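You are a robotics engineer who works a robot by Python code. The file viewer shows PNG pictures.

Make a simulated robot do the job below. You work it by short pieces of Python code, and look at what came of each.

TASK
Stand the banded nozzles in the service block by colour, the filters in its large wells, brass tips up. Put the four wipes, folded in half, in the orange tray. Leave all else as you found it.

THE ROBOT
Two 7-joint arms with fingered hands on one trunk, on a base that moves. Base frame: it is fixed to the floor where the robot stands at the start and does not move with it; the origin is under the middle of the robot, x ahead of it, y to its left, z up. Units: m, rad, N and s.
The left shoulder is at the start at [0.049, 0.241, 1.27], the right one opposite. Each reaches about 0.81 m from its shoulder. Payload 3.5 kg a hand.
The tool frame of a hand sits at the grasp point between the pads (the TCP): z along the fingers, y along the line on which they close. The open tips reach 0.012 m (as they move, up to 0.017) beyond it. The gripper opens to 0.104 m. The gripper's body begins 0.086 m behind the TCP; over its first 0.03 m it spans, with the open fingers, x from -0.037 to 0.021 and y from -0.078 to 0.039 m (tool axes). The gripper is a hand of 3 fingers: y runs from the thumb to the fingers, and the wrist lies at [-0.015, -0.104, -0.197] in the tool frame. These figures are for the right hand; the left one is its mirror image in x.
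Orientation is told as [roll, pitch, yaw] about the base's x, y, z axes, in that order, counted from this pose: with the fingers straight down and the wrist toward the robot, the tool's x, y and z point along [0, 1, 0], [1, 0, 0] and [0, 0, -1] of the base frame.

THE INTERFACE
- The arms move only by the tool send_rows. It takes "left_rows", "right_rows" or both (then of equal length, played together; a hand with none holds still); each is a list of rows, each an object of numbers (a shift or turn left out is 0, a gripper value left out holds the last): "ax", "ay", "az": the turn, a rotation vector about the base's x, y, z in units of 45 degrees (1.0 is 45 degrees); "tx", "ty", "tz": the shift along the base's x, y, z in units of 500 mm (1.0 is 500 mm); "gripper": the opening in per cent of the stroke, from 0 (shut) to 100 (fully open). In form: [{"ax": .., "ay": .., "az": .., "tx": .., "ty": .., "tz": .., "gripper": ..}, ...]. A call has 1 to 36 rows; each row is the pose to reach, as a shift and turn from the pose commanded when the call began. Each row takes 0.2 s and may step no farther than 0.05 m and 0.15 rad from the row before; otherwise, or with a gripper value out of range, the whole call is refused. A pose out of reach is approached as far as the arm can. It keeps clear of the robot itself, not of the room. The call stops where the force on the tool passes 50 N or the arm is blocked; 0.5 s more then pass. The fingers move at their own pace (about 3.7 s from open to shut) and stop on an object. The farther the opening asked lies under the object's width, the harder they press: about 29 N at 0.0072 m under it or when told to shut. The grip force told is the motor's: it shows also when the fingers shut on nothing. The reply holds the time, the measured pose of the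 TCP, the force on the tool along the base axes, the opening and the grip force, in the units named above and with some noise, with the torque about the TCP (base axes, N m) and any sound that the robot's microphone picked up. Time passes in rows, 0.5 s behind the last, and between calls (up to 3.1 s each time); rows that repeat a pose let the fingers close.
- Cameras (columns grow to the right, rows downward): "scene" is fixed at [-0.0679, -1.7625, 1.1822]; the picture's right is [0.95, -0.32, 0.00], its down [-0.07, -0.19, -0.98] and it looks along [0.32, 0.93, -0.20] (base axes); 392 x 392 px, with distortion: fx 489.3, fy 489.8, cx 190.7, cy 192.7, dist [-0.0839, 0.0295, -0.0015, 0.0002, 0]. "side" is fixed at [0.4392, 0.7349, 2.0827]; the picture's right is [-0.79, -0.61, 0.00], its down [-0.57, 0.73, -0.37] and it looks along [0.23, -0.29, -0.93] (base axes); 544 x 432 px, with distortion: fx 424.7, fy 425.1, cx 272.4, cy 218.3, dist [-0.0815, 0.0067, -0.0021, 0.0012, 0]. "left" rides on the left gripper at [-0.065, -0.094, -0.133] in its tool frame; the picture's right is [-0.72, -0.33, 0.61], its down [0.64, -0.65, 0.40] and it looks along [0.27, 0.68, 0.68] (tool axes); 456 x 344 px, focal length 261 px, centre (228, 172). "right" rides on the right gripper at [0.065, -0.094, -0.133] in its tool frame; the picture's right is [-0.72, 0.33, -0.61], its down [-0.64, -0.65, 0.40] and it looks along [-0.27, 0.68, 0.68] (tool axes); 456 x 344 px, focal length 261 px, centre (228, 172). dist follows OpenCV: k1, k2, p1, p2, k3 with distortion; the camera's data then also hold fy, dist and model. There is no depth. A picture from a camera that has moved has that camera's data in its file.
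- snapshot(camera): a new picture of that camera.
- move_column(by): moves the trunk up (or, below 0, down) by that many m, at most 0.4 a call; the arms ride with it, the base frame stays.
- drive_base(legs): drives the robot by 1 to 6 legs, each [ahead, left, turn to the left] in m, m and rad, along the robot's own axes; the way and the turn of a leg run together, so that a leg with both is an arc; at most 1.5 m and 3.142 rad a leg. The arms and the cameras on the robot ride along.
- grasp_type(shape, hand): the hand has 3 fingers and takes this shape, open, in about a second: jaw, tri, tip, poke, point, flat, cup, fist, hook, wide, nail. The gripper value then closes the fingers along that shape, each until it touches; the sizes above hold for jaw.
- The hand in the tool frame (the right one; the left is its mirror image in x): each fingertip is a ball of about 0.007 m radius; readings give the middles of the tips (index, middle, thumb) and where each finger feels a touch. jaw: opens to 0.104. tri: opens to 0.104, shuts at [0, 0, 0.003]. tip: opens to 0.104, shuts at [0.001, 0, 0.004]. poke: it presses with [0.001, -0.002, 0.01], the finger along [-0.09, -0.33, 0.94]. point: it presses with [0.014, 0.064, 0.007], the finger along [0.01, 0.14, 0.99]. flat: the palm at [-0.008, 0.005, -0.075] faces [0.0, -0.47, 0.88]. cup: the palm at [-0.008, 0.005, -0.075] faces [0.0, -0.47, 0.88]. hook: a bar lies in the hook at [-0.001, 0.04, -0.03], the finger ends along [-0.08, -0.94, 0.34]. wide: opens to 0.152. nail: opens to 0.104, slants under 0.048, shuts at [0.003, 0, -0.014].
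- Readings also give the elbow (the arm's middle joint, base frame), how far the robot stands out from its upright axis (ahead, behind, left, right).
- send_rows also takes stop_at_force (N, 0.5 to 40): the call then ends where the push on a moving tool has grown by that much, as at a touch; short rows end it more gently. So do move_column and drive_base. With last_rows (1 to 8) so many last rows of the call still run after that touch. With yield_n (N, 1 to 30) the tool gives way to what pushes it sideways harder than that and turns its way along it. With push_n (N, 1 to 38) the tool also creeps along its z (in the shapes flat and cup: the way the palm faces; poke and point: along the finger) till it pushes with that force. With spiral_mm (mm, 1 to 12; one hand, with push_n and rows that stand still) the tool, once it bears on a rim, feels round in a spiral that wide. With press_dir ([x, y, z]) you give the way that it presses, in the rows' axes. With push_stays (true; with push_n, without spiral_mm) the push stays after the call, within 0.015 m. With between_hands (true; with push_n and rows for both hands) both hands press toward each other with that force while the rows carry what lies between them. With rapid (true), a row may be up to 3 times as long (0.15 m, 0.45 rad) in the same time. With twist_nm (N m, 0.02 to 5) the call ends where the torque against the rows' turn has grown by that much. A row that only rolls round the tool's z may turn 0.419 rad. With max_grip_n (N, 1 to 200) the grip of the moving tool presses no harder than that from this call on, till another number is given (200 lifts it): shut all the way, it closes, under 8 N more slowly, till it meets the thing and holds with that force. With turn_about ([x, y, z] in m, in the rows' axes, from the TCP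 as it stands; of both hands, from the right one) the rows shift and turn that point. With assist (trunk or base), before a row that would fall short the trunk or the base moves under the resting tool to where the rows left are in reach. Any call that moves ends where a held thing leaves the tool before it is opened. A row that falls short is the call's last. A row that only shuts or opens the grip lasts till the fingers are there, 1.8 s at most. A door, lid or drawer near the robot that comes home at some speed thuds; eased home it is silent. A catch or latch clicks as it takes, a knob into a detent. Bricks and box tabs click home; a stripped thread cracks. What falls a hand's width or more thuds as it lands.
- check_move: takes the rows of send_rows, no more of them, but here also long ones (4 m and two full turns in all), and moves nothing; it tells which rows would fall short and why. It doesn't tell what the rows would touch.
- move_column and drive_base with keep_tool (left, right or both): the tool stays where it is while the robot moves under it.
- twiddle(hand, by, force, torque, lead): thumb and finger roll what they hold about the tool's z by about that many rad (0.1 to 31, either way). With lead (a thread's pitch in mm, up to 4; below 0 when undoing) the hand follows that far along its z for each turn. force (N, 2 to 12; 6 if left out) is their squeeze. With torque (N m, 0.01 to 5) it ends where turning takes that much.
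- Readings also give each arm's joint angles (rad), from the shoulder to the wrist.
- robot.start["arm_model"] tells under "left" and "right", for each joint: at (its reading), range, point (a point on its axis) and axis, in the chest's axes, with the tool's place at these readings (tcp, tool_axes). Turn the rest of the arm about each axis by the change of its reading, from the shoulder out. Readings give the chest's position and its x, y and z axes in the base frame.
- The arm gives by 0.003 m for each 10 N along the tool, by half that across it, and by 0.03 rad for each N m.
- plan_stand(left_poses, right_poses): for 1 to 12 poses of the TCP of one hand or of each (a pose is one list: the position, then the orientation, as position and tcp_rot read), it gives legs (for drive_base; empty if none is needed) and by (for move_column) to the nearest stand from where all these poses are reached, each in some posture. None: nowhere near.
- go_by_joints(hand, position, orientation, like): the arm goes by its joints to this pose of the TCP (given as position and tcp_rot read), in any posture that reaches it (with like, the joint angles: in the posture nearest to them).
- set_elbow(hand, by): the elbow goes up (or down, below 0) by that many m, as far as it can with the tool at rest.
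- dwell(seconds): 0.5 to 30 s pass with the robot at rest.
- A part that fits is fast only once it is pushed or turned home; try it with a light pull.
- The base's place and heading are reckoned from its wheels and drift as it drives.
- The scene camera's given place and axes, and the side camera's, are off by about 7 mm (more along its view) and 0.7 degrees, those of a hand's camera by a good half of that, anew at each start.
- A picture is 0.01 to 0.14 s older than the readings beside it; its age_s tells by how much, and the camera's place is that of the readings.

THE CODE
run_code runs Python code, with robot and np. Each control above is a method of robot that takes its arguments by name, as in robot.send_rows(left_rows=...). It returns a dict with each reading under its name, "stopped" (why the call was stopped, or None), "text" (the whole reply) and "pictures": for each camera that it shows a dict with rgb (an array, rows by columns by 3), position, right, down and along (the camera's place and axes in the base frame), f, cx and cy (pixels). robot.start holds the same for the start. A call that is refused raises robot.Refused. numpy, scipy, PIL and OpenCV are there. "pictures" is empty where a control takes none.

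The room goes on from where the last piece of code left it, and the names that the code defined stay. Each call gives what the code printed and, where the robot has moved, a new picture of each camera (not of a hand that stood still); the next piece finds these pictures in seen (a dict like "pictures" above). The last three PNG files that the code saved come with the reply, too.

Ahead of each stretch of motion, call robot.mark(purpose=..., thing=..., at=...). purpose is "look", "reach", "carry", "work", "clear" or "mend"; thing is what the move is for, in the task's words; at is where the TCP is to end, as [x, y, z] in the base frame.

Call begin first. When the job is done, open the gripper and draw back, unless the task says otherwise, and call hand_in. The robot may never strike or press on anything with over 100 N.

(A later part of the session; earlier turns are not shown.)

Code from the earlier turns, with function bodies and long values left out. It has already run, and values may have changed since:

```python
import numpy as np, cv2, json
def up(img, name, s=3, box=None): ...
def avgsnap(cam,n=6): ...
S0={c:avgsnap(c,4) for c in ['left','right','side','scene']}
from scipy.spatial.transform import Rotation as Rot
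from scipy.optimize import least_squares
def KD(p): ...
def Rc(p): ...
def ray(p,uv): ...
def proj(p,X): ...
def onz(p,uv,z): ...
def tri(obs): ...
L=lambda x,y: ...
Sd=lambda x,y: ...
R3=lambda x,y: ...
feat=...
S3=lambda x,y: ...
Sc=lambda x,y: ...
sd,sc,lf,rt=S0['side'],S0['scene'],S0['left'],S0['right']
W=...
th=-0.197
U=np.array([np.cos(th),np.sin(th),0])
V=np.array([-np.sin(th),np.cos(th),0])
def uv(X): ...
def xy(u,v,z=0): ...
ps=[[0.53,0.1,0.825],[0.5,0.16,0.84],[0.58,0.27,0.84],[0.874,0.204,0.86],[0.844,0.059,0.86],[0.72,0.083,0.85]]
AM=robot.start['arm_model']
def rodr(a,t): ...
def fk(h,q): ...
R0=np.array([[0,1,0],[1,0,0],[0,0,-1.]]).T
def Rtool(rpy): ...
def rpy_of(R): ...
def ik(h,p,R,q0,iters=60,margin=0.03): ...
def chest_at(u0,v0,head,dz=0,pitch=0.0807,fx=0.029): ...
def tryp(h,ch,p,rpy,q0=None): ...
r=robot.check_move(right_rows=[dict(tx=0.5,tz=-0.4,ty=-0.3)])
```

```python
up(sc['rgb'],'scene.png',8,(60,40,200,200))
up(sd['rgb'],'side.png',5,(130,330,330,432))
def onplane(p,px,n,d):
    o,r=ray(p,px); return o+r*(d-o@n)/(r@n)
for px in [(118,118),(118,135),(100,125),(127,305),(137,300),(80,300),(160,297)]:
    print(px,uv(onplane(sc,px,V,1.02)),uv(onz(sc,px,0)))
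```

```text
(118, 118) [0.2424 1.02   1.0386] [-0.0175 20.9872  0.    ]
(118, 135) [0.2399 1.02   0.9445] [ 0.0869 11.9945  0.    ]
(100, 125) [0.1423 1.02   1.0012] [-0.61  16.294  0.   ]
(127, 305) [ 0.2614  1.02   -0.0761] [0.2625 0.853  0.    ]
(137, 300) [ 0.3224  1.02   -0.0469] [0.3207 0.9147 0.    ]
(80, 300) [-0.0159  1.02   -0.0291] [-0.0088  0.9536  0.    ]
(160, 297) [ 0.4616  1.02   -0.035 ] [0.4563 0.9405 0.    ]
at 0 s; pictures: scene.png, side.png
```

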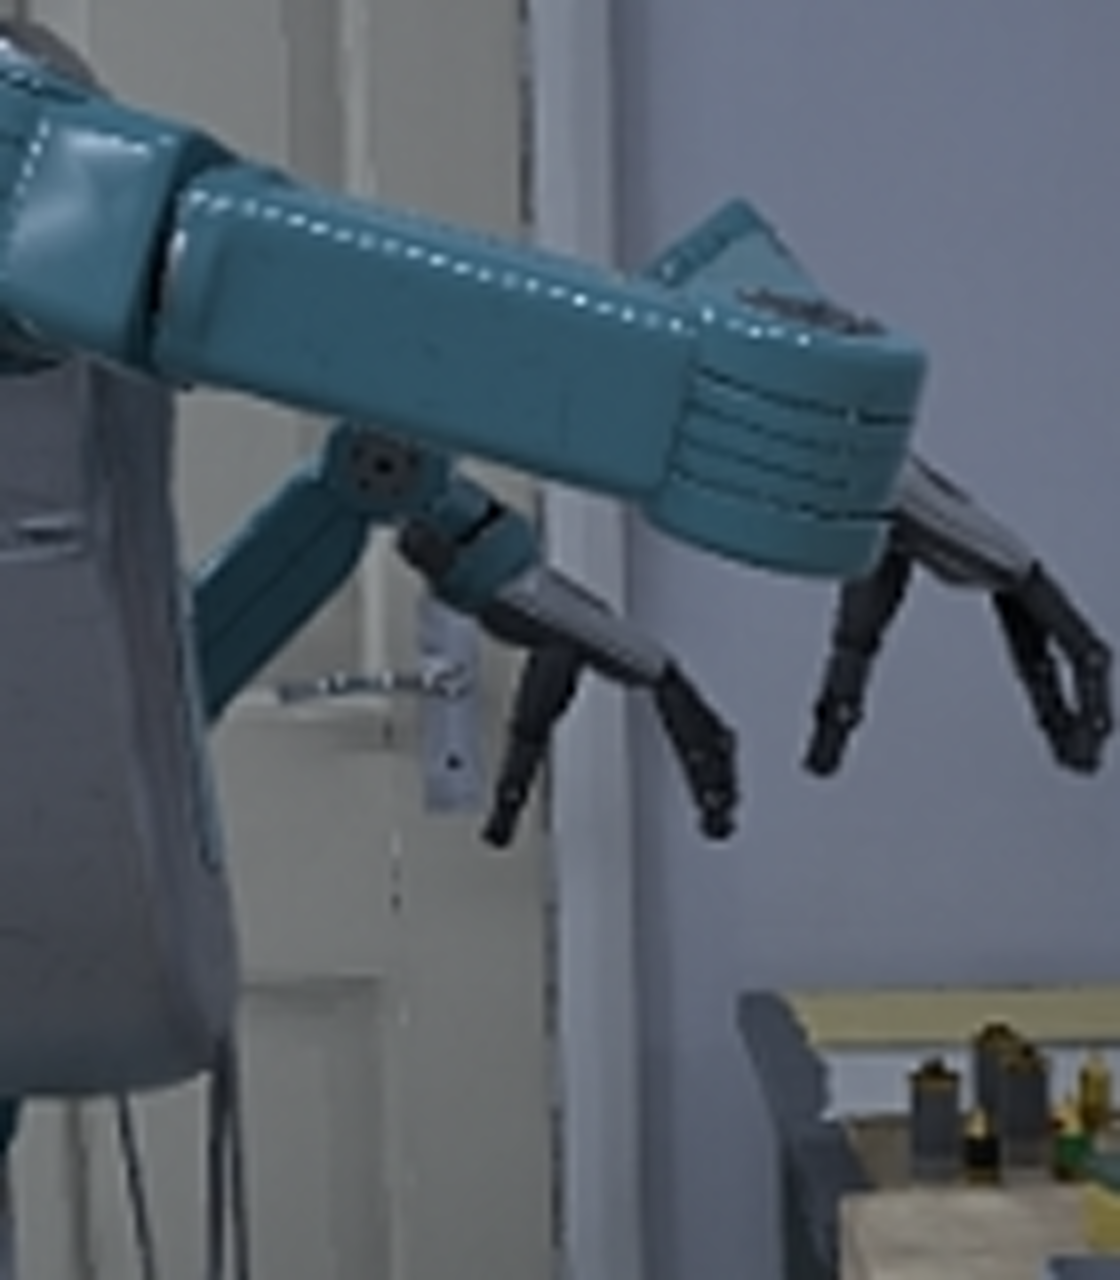

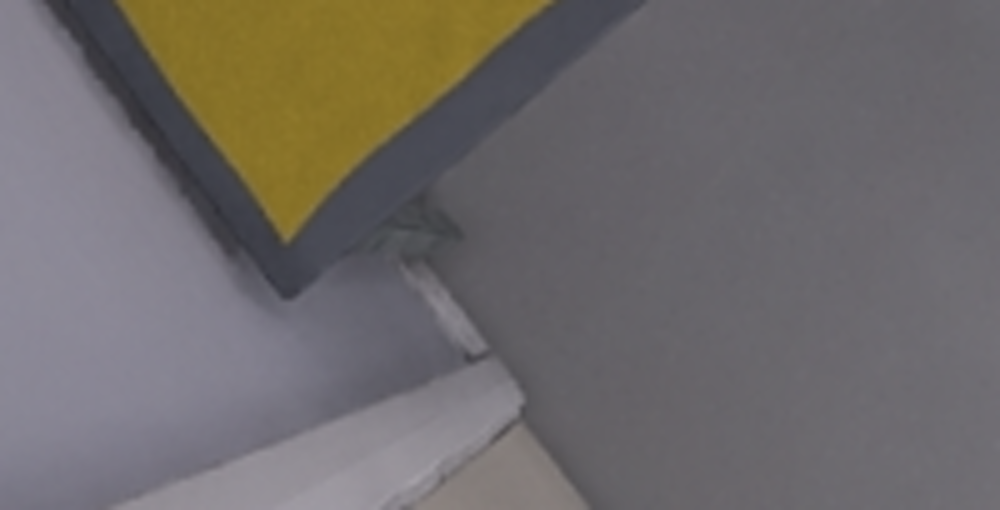

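```python
up(rt['rgb'],'right.png',7,(0,0,200,180))
for nm,q in dict(blue=(868,570),green=(1030,662),black=(1118,745),red=(940,728),white=(674,746),yellow=(594,884)).items(): print(nm,uv(onz(sd,Sd(*q),0.835)))
for nm,q in dict(f1=(1087,838),f2=(902,803),f3=(740,955)).items(): print(nm,uv(onz(sd,Sd(*q),0.862)))
for u0 in [0.2,0.17]:
 for z in [0.83,0.9]:
  for v in [0.22,0.38]:
   for yaw in [-0.6,0,0.6,1.0]:
    ch=chest_at(u0,0.42,0,0)
    s=''
    for u in np.arange(0.44,0.9,0.04):
        q,e,pts=tryp('right',ch,xy(u,v,z),[0,0,th+yaw]); s+=' %.2f'%u if e<1e-3 else '  -- '
    print(u0,z,v,yaw,s)
```

```text
blue [0.6221 0.2187 0.835 ]
green [0.5569 0.2001 0.835 ]
black [0.5128 0.1995 0.835 ]
red [0.5596 0.2435 0.835 ]
white [0.6171 0.3209 0.835 ]
yellow [0.5966 0.3789 0.835 ]
f1 [0.4901 0.2464 0.862 ]
f2 [0.5419 0.286  0.862 ]
f3 [0.5377 0.3681 0.862 ]
0.2 0.83 0.22 -0.6  0.44 0.48 0.52 0.56 0.60 0.64 0.68 0.72 0.76 0.80 0.84  -- 
0.2 0.83 0.22 0  0.44 0.48 0.52 0.56 0.60 0.64 0.68 0.72 0.76 0.80 0.84 0.88
0.2 0.83 0.22 0.6  0.44 0.48 0.52 0.56 0.60 0.64 0.68 0.72 0.76 0.80 0.84  -- 
0.2 0.83 0.22 1.0  0.44 0.48 0.52 0.56 0.60 0.64 0.68 0.72 0.76 0.80  --   -- 
0.2 0.83 0.38 -0.6  0.44 0.48 0.52 0.56 0.60 0.64 0.68 0.72 0.76 0.80  --   -- 
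0.2 0.83 0.38 0  0.44 0.48 0.52 0.56 0.60 0.64 0.68 0.72 0.76 0.80 0.84  -- 
0.2 0.83 0.38 0.6  0.44 0.48 0.52 0.56 0.60 0.64 0.68 0.72 0.76 0.80 0.84  -- 
0.2 0.83 0.38 1.0  0.44 0.48 0.52 0.56 0.60 0.64 0.68 0.72 0.76 0.80  --   -- 
0.2 0.9 0.22 -0.6   --   --  0.52 0.56 0.60 0.64 0.68 0.72 0.76 0.80 0.84 0.88
0.2 0.9 0.22 0   --   --   --  0.56 0.60 0.64 0.68 0.72 0.76 0.80 0.84 0.88
0.2 0.9 0.22 0.6   --   --  0.52 0.56 0.60 0.64 0.68 0.72 0.76 0.80 0.84 0.88
0.2 0.9 0.22 1.0   --  0.48 0.52 0.56 0.60 0.64 0.68 0.72 0.76 0.80 0.84  -- 
0.2 0.9 0.38 -0.6   --  0.48 0.52 0.56 0.60 0.64 0.68 0.72 0.76 0.80 0.84  -- 
0.2 0.9 0.38 0  0.44 0.48 0.52 0.56 0.60 0.64 0.68 0.72 0.76 0.80 0.84  -- 
0.2 0.9 0.38 0.6  0.44 0.48 0.52 0.56 0.60 0.64 0.68 0.72 0.76 0.80 0.84  -- 
0.2 0.9 0.38 1.0  0.44 0.48 0.52 0.56 0.60 0.64 0.68 0.72 0.76 0.80 0.84  -- 
0.17 0.83 0.22 -0.6  0.44 0.48 0.52 0.56 0.60 0.64 0.68 0.72 0.76 0.80  --   -- 
0.17 0.83 0.22 0  0.44 0.48 0.52 0.56 0.60 0.64 0.68 0.72 0.76 0.80 0.84  -- 
0.17 0.83 0.22 0.6  0.44 0.48 0.52 0.56 0.60 0.64 0.68 0.72 0.76 0.80  --   -- 
0.17 0.83 0.22 1.0  0.44 0.48 0.52 0.56 0.60 0.64 0.68 0.72 0.76  --   --   -- 
0.17 0.83 0.38 -0.6  0.44 0.48 0.52 0.56 0.60 0.64 0.68 0.72 0.76  --   --   -- 
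0.17 0.83 0.38 0  0.44 0.48 0.52 0.56 0.60 0.64 0.68 0.72 0.76 0.80  --   -- 
0.17 0.83 0.38 0.6  0.44 0.48 0.52 0.56 0.60 0.64 0.68 0.72 0.76 0.80  --   -- 
0.17 0.83 0.38 1.0  0.44 0.48 0.52 0.56 0.60 0.64 0.68 0.72 0.76  --   --   -- 
0.17 0.9 0.22 -0.6   --  0.48 0.52 0.56 0.60 0.64 0.68 0.72 0.76 0.80 0.84  -- 
0.17 0.9 0.22 0   --   --  0.52 0.56 0.60 0.64 0.68 0.72 0.76 0.80 0.84 0.88
0.17 0.9 0.22 0.6   --  0.48 0.52 0.56 0.60 0.64 0.68 0.72 0.76 0.80 0.84  -- 
0.17 0.9 0.22 1.0  0.44 0.48 0.52 0.56 0.60 0.64 0.68 0.72 0.76 0.80  --   -- 
0.17 0.9 0.38 -0.6  0.44 0.48 0.52 0.56 0.60 0.64 0.68 0.72 0.76 0.80  --   -- 
0.17 0.9 0.38 0  0.44 0.48 0.52 0.56 0.60 0.64 0.68 0.72 0.76 0.80 0.84  -- 
0.17 0.9 0.38 0.6  0.44 0.48 0.52 0.56 0.60 0.64 0.68 0.72 0.76 0.80  --   -- 
0.17 0.9 0.38 1.0  0.44 0.48 0.52 0.56 0.60 0.64 0.68 0.72 0.76 0.80  --   --
at 0 s; pictures: right.png
```

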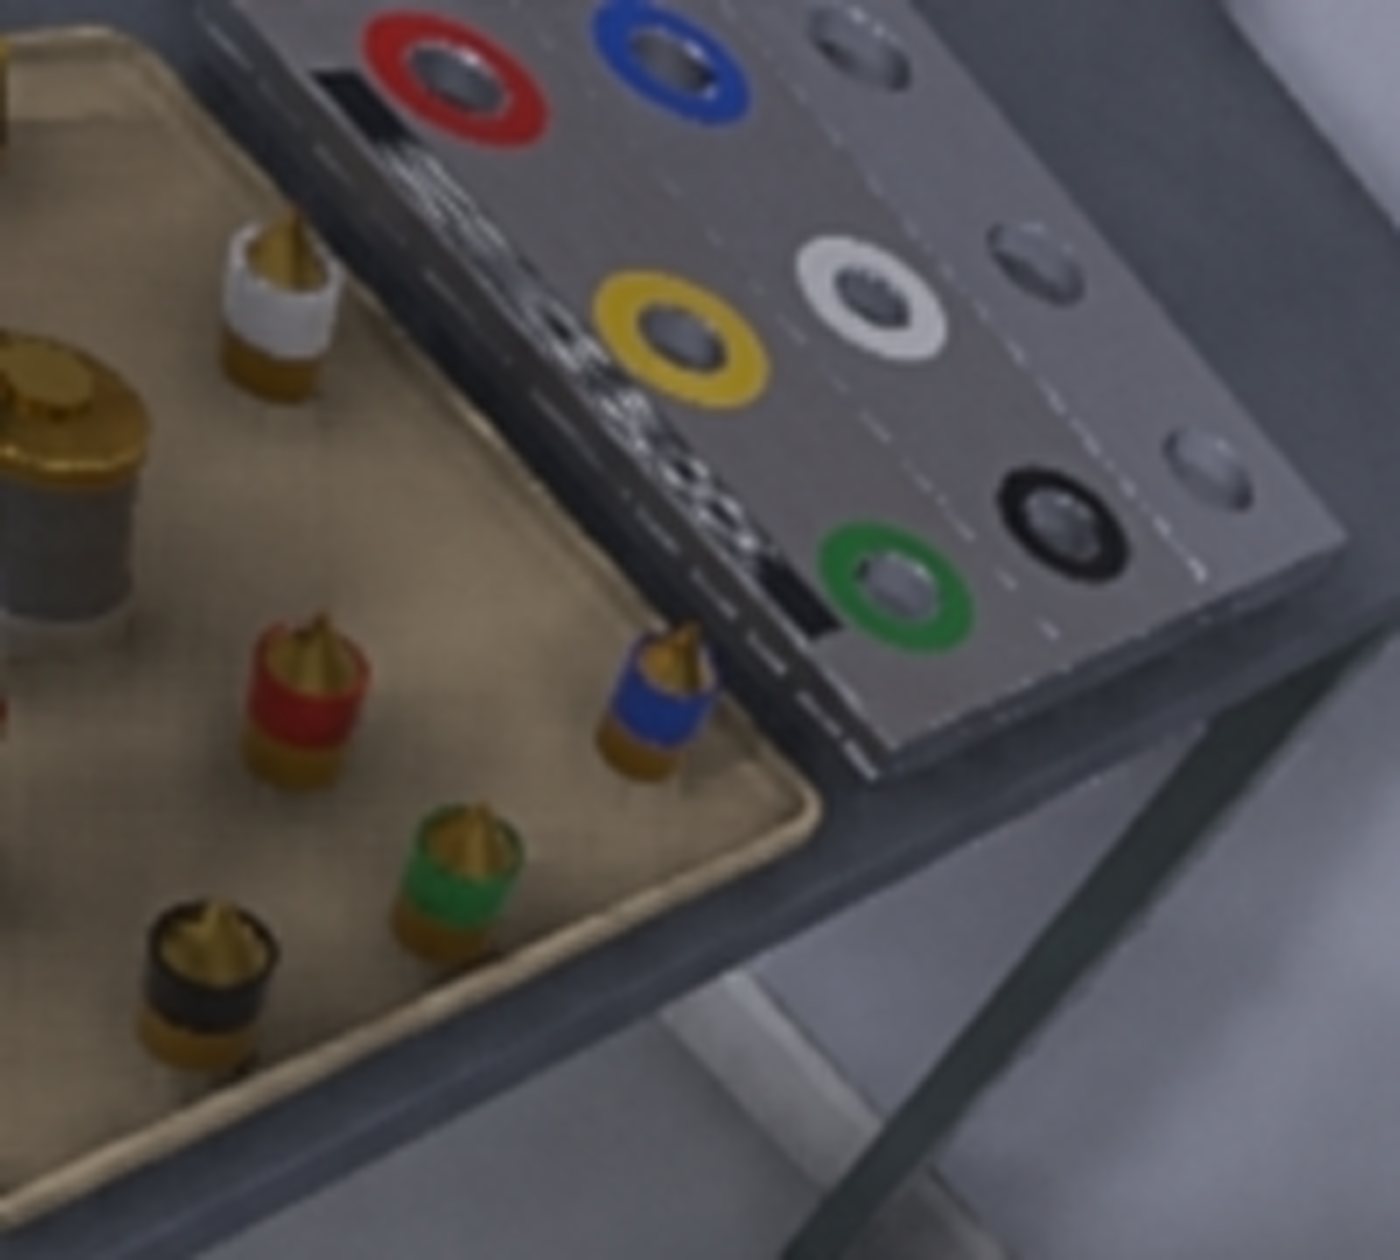

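```python
tgt=xy(0.195,0.435)
a=th
d=rodr([0,0,1],-a/2)@tgt*((a/2)/np.sin(a/2))
print(tgt,d)
robot.mark(purpose='reach',thing='banded nozzles',at=list(map(float,tgt+rodr([0,0,1],th)@np.array([0.4666,-0.0769,1.0433]))))
r=robot.drive_base(legs=[[float(d[0]),float(d[1]),float(a)]])
print(r['text']); last=r
```

```text
[0.2764 0.3884 0.    ] [0.2372 0.4144 0.    ]
time: 3.1
left_position: [0.7048, 0.577, 0.9824]
left_tcp_rot: [0.0, 0.0, -0.185]
left_wrist_force: [-0.1, 0.1, 0.3]
left_ft_torque: [0.01, 0.0, 0.0]
left_opening: 0.1038
left_finger_force: 0.1
left_shape: jaw
left_fingertips: [[-0.0058, 0.0578, 0.003], [0.0107, 0.0587, 0.0043], [-0.0006, -0.0586, 0.0021]]
left_joint angles: [0.112, 0.522, -0.038, 2.438, 0.401, -1.728, 0.419]
left_elbow: [0.43, 0.748, 1.01]
right_position: [0.7193, 0.22, 1.0432]
right_tcp_rot: [-0.002, 0.0, -0.185]
right_wrist_force: [-0.3, -0.2, 0.2]
right_ft_torque: [0.02, -0.02, 0.01]
right_opening: 0.1035
right_finger_force: 0.1
right_shape: jaw
right_fingertips: [[0.0062, 0.0582, 0.003], [-0.011, 0.0592, 0.004], [-0.0004, -0.0592, 0.0017]]
right_joint angles: [1.311, 0.503, -1.302, 2.063, 0.698, -1.703, 1.375]
right_elbow: [0.516, -0.032, 1.185]
trunk travel left (down, up): [-0.366, 0.388]
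robot x, y, heading: [0.2708, 0.379, -0.184]
stands out: [0.54, 0.24, 0.46, 0.43]
chest position: [0.3032, 0.3757, 1.2721]
chest axes: [[0.9799, -0.1826, -0.0808], [0.1832, 0.9831, -0.0003], [0.0795, -0.0145, 0.9967]]
at 3 s; pictures: scene, right, left, side
```

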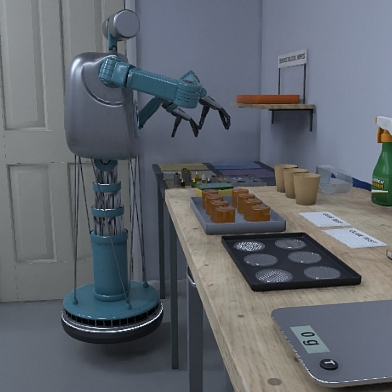

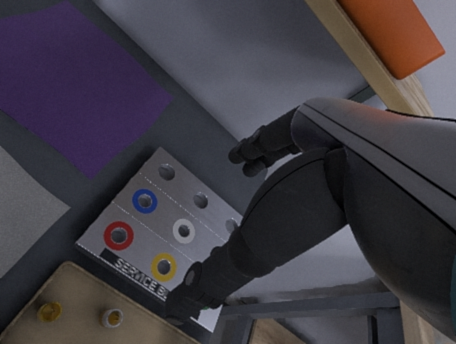

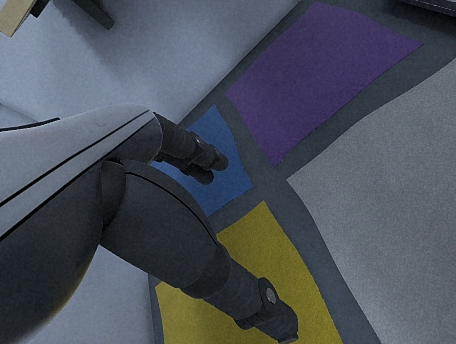

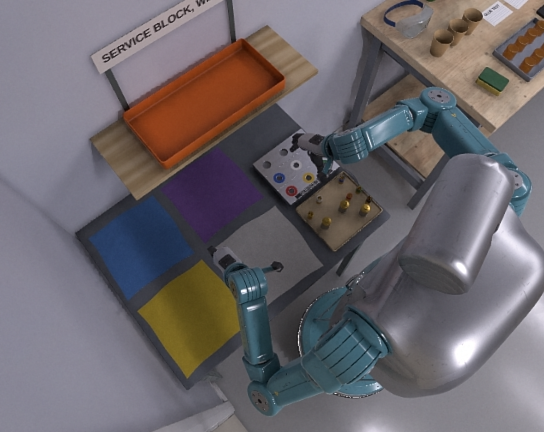

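```python
def pose(h,r=None):
    r=r or last
    return np.array(r[h+'_position'],float), Rtool(r[h+'_tcp_rot'])
def smooth_path(P,rad=0.03,n=12):
    # P: list of vectors (first three = position); rounds the corners
    P=[np.array(p,float) for p in P]; out=[P[0]]
    for i in range(1,len(P)-1):
        a,b,c=P[i-1],P[i],P[i+1]
        la=np.linalg.norm((b-a)[:3]);lb=np.linalg.norm((c-b)[:3])
        if la<1e-6 or lb<1e-6: out.append(b); continue
        r=min(rad,la*(0.5 if i>1 else 0.7),lb*(0.5 if i<len(P)-2 else 0.7))
        p0=b+(a-b)*r/la;p2=b+(c-b)*r/lb
        for t in np.linspace(0,1,n): out.append((1-t)**2*p0+2*t*(1-t)*b+t*t*p2)
    out.append(P[-1]); return np.array(out)
def mkpath(h,wps,rad=0.03):
    p0,Rr=pose(h); P=[np.r_[0,0,0,0,0,0]]
    for w in wps:
        rv=P[-1][3:] if w[1] is None else Rot.from_matrix((w[1] if np.ndim(w[1])==2 else Rtool(w[1]))@Rr.T).as_rotvec()
        P.append(np.r_[np.array(w[0])-p0,rv])
    return smooth_path(P,rad)
def cumlen(Q,step,rstep):
    d=np.diff(Q,axis=0)
    return np.r_[0,np.cumsum(np.maximum(np.linalg.norm(d[:,:3],axis=1)/step,np.linalg.norm(d[:,3:],axis=1)/rstep)+1e-9)]
def profile(n):
    w=np.ones(n)
    if n>=3: w[0]=0.5;w[-1]=0.35
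    if n>=6: w[1]=0.85;w[-2]=0.7
    return np.cumsum(w)/w.sum(),w.sum()
def torow(q,g=None):
    d=dict(tx=q[0]/.5,ty=q[1]/.5,tz=q[2]/.5,ax=q[3]/(np.pi/4),ay=q[4]/(np.pi/4),az=q[5]/(np.pi/4))
    if g is not None: d['gripper']=g
    return {k:float(v) for k,v in d.items()}
def rows_for(paths,grips,step=0.035,rstep=0.12,nmin=1,hold=0):
    Ls={h:cumlen(Q,step,rstep) for h,Q in paths.items()}
    tot=max(l[-1] for l in Ls.values()); n=max(nmin,1)
    while profile(n)[1]<tot: n+=1
    s=profile(n)[0]; out={}
    for h,Q in paths.items():
        l=Ls[h]; qs=np.array([np.interp(s*l[-1],l,Q[:,k]) for k in range(6)]).T
        qs=list(qs)+[qs[-1]]*hold
        g=grips.get(h)
        if g is None or np.isscalar(g): gs=[g]*len(qs)
        else: gs=[g[1] if i>=g[0]*n else None for i in range(len(qs))]
        out[h+'_rows']=[torow(q,gg) for q,gg in zip(qs,gs)]
    return out
def brief(r,hs=('right',)):
    print('t',r['time'],'stopped:',r['stopped'])
    for h in hs:
        print(h,'uvz',uv(r[h+'_position']),'rot',r[h+'_tcp_rot'],'F',r[h+'_wrist_force'],'open',r[h+'_opening'],'grip',r[h+'_finger_force'],'elbow',uv(r[h+'_elbow']))
    known=('time','left_','right_','trunk','robot x','stands out','chest')
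    for l in r['text'].split('\n'):
        if not l.startswith(known) or 'touch' in l or 'mean' in l: print('  >',l)
def go(h,wps,g=None,step=0.035,rstep=0.12,rad=0.03,nmin=1,hold=0,check=True,quiet=False,**kw):
    global last
    rows=rows_for({h:mkpath(h,wps,rad)},{h:g},step,rstep,nmin,hold)
    if check:
        c=robot.check_move(**rows)
        if 'every row is in reach' not in c['text']:
            print(c['text']); raise RuntimeError('reach')
    last=robot.send_rows(**rows,**kw)
    if not quiet: brief(last,(h,))
    return last
shots=[]
def shot(cam='right',n=3,tag=''):
    p=avgsnap(cam,n); p['tag']=tag; p['cam']=cam
    if cam in('left','right'):
        p['tcp'],p['Rt']=pose(cam); p['tips']=np.array(last[cam+'_fingertips'])
    shots.append(p); return p
shot('right',4,'stand'); S1={c:avgsnap(c,3) for c in ['left','side']}
robot.mark(purpose='reach',thing='white nozzle',at=list(map(float,xy(0.617,0.321,0.825))))
go('right',[(xy(0.617,0.321,0.95),[0,0,th])],g=38,nmin=8,hold=3)
p=shot('right',4,'in1'); up(p['rgb'],'right.png',3); up(shots[0]['rgb'],'right0.png',3)
print(last['right_fingertips'])
```

```text
t 5.4 stopped: None
right uvz [0.6165 0.3209 0.9503] rot [-0.002, -0.002, -0.194] F [-0.4, 0.5, 0.5] open 0.0377 grip 0.0 elbow [0.4693 0.0294 1.141 ]
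  > left_mean force: [0.16, -0.14, 0.08]
  > right_mean force: [-0.26, 0.46, 0.43]
  > right joints allow a turn about the tool's z of: [1.571, -4.189]
[[0.0061, 0.0274, 0.0047], [-0.0113, 0.0266, 0.0048], [-0.0002, -0.0273, 0.0028]]
at 5 s; pictures: scene, right, side, right.png, right0.png
```

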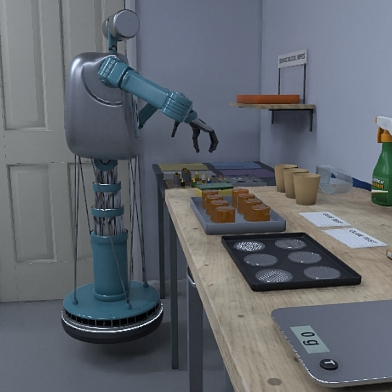

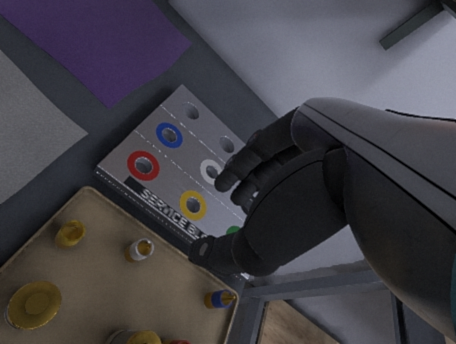

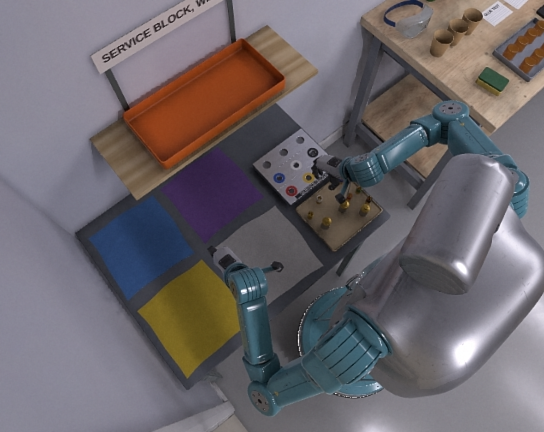

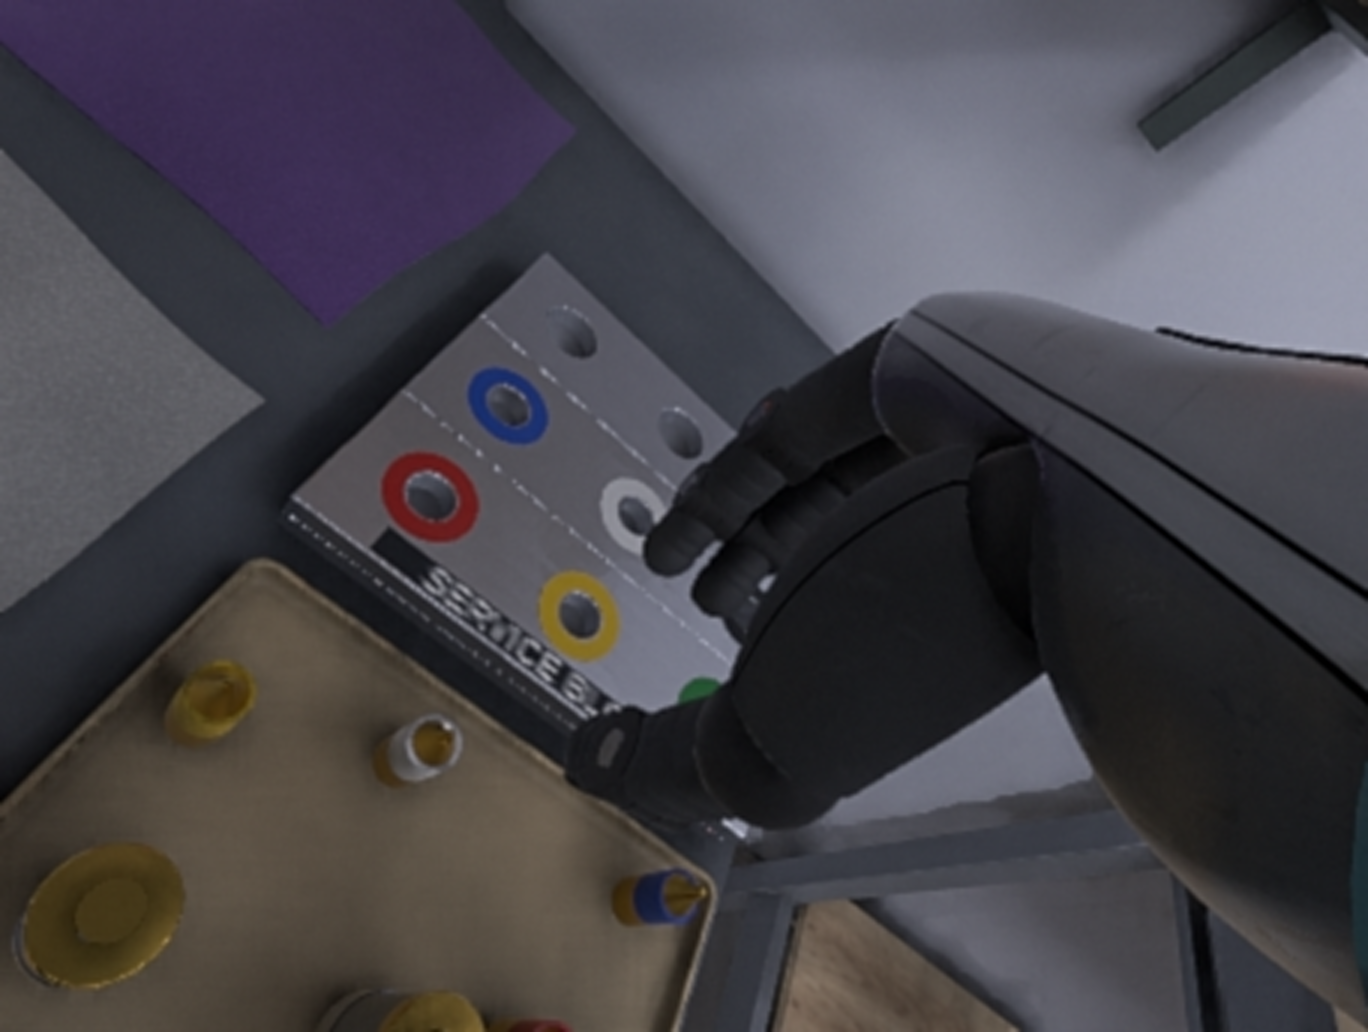

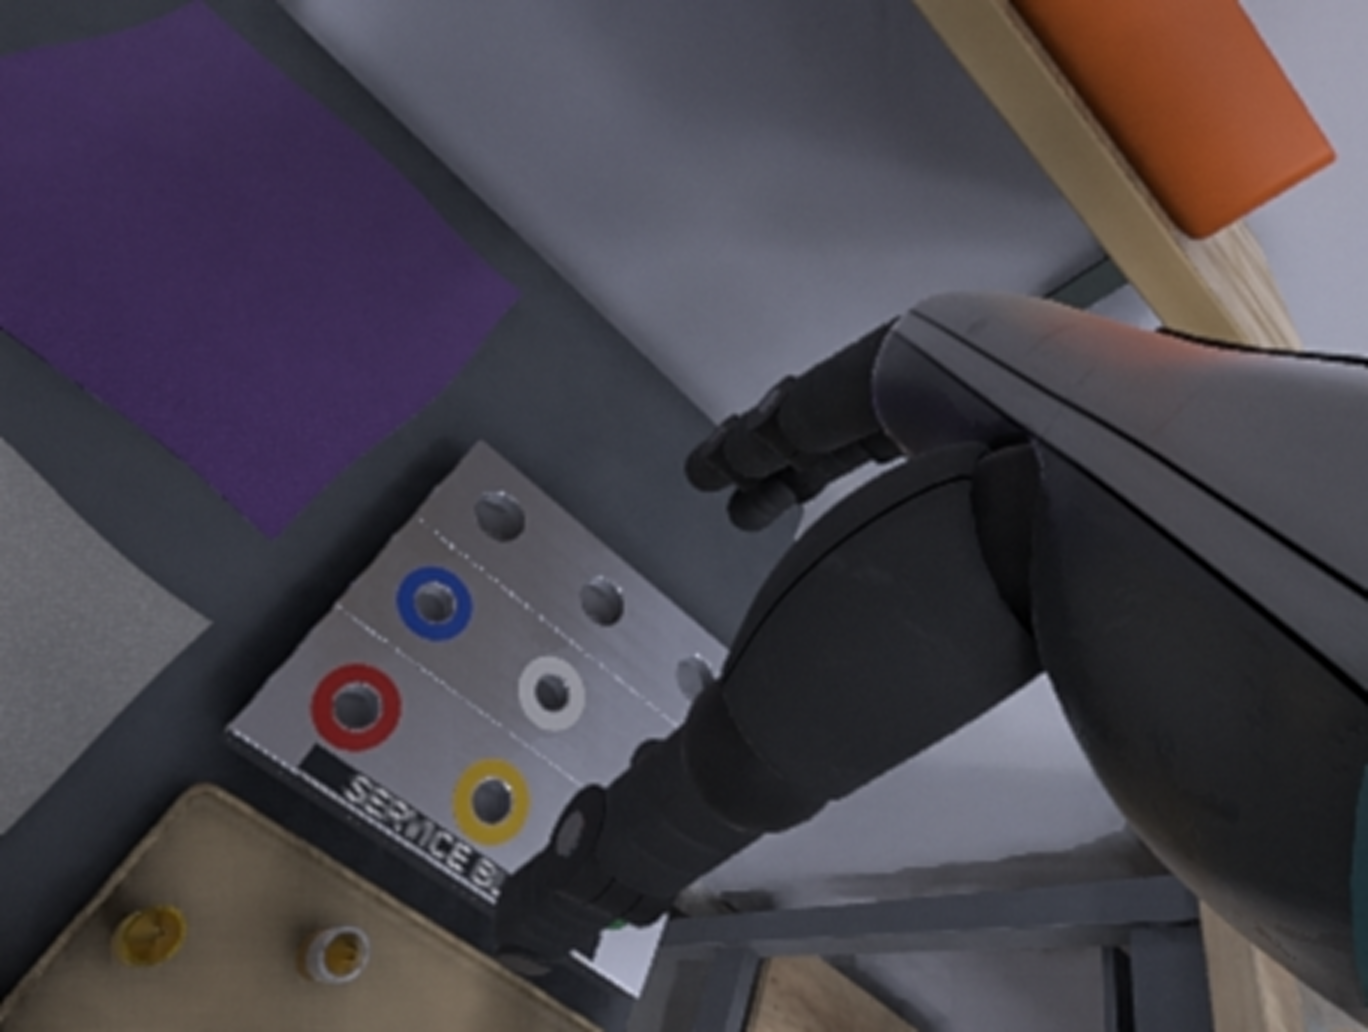

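```python
from scipy.ndimage import map_coordinates, gaussian_filter
def samp(p,px):
    im=p['rgb'].astype(float)
    return np.stack([map_coordinates(im[...,k],[px[:,1],px[:,0]],order=1,mode='nearest') for k in range(3)],-1)
def rect(p,c,z,half=0.03,res=0.0002):
    g=np.arange(-half,half+1e-9,res); A,B=np.meshgrid(g,g)
    X=np.array([c[0],c[1],z])+(-B[...,None])*U+(-A[...,None])*V
    px=proj(p,X.reshape(-1,3)); return samp(p,px).reshape(len(g),len(g),3).astype(np.uint8)
def ringfit(p,px0,z,r0=0.0185,dr=0.004,it=3,mask=None):
    c=onz(p,px0,z); r=r0
    for k in range(it):
        an=np.linspace(0,2*np.pi,72,endpoint=False); rs=np.linspace(r-dr,r+dr,41); E=[];Wt=[]
        for a_ in an:
            d=np.array([np.cos(a_),np.sin(a_),0]); px=proj(p,c+rs[:,None]*d)
            if px.min()<1 or px[:,0].max()>p['rgb'].shape[1]-2 or px[:,1].max()>p['rgb'].shape[0]-2: continue
            s=samp(p,px); a0=s[:6].mean(0);a1=s[-6:].mean(0); dd=a1-a0
            if np.linalg.norm(dd)<15: continue
            t=np.clip((s-a0)@dd/(dd@dd),0,1); re=rs[-1]-t.mean()*(rs[-1]-rs[0]); E.append(c+re*d);Wt.append(a1)
        E=np.array(E)
        s=least_squares(lambda x:np.hypot(E[:,0]-x[0],E[:,1]-x[1])-x[2],[c[0],c[1],r],loss='cauchy',f_scale=0.0003)
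        c=np.array([s.x[0],s.x[1],z]);r=s.x[2]
    return proj(p,c)[0],r,np.median(np.abs(s.fun)),len(E)
OBS=[] # (pic, name, px, sigma)
for nm,pp in (('left',lf),('right',rt)):
    pp['cam']=nm; pp['tcp'],pp['Rt']=pose(nm,robot.start); pp['tips']=np.array(robot.start[nm+'_fingertips']); pp['ep']=0
sd['cam']='side';sd['ep']=0;sc['cam']='scene';sc['ep']=0
for p in shots: p['ep']=1
for k,(a,b,c) in feat.items():
    for pp,q in ((lf,a),(sd,b),(rt,c)):
        if k[0]=='w' and k!='white': OBS.append((pp,k,np.array(q),0.7)); continue
        px,r_,e,n=ringfit(pp,q,0.828,dr=0.005); print(k,pp['cam'],px-q,round(r_,4),round(e,5),n); OBS.append((pp,k,px,0.3))
for pp,d in ((shots[0],dict(red=(356,707),blue=(434,603),white=(552,692),yellow=(491,801))),(shots[1],dict(red=(430,497),blue=(508,405),white=(636,515),yellow=(579,615)))):
    for k,q in d.items():
        px,r_,e,n=ringfit(pp,R3(*q),0.828); print(k,pp['tag'],px-R3(*q),round(r_,4),round(e,5),n,uv(onz(pp,px,0.828))); OBS.append((pp,k,px,0.25))
up(shots[1]['rgb'],'a.png',10,(170,150,290,280))
up(shots[0]['rgb'],'b.png',10,(150,130,290,330))
```

```text
red left [-0.07   -0.0649] 0.0188 0.00015 72
red side [0.0413 0.1163] 0.0188 0.00012 72
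red right [0.4633 0.3769] 0.0186 0.00013 58
yellow left [-0.3139 -0.2017] 0.0191 0.00017 72
yellow side [0.005  0.0452] 0.0195 8e-05 72
yellow right [0.3078 0.0784] 0.0191 0.00015 72
green left [-0.4471  0.1154] 0.019 0.00019 72
green side [-0.0526  0.1615] 0.0189 0.00015 72
green right [0.6366 0.2616] 0.0186 8e-05 72
blue left [-0.1296  0.0544] 0.0187 0.00017 72
blue side [-0.0049  0.0158] 0.0189 0.00013 72
blue right [0.4696 0.202 ] 0.0188 0.00019 53
white left [-0.1712 -0.0723] 0.0191 0.0002 72
white side [-0.0172  0.1296] 0.019 0.00011 72
white right [ 0.4418 -0.0778] 0.0194 0.0001 72
black left [-0.231  -0.1186] 0.0187 0.00021 72
black side [0.0079 0.0997] 0.0187 9e-05 72
black right [0.4748 0.638 ] 0.0183 0.00012 72
red stand [ 0.5206 -0.0528] 0.0186 7e-05 72 [0.6977 0.381  0.828 ]
blue stand [0.5093 0.0576] 0.0186 5e-05 72 [0.7589 0.3818 0.828 ]
white stand [0.1679 0.2489] 0.0191 9e-05 72 [0.7599 0.3078 0.828 ]
yellow stand [0.4971 0.1115] 0.0185 4e-05 72 [0.6985 0.3069 0.828 ]
red in1 [ 0.647  -0.1518] 0.0185 6e-05 72 [0.6963 0.3811 0.828 ]
blue in1 [0.413  0.2631] 0.0185 6e-05 72 [0.7572 0.3818 0.828 ]
white in1 [0.1483 0.3612] 0.0192 0.00012 59 [0.758  0.3079 0.828 ]
yellow in1 [0.4585 0.1555] 0.0185 5e-05 72 [0.697  0.3074 0.828 ]
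at 5 s; pictures: a.png, b.png
```

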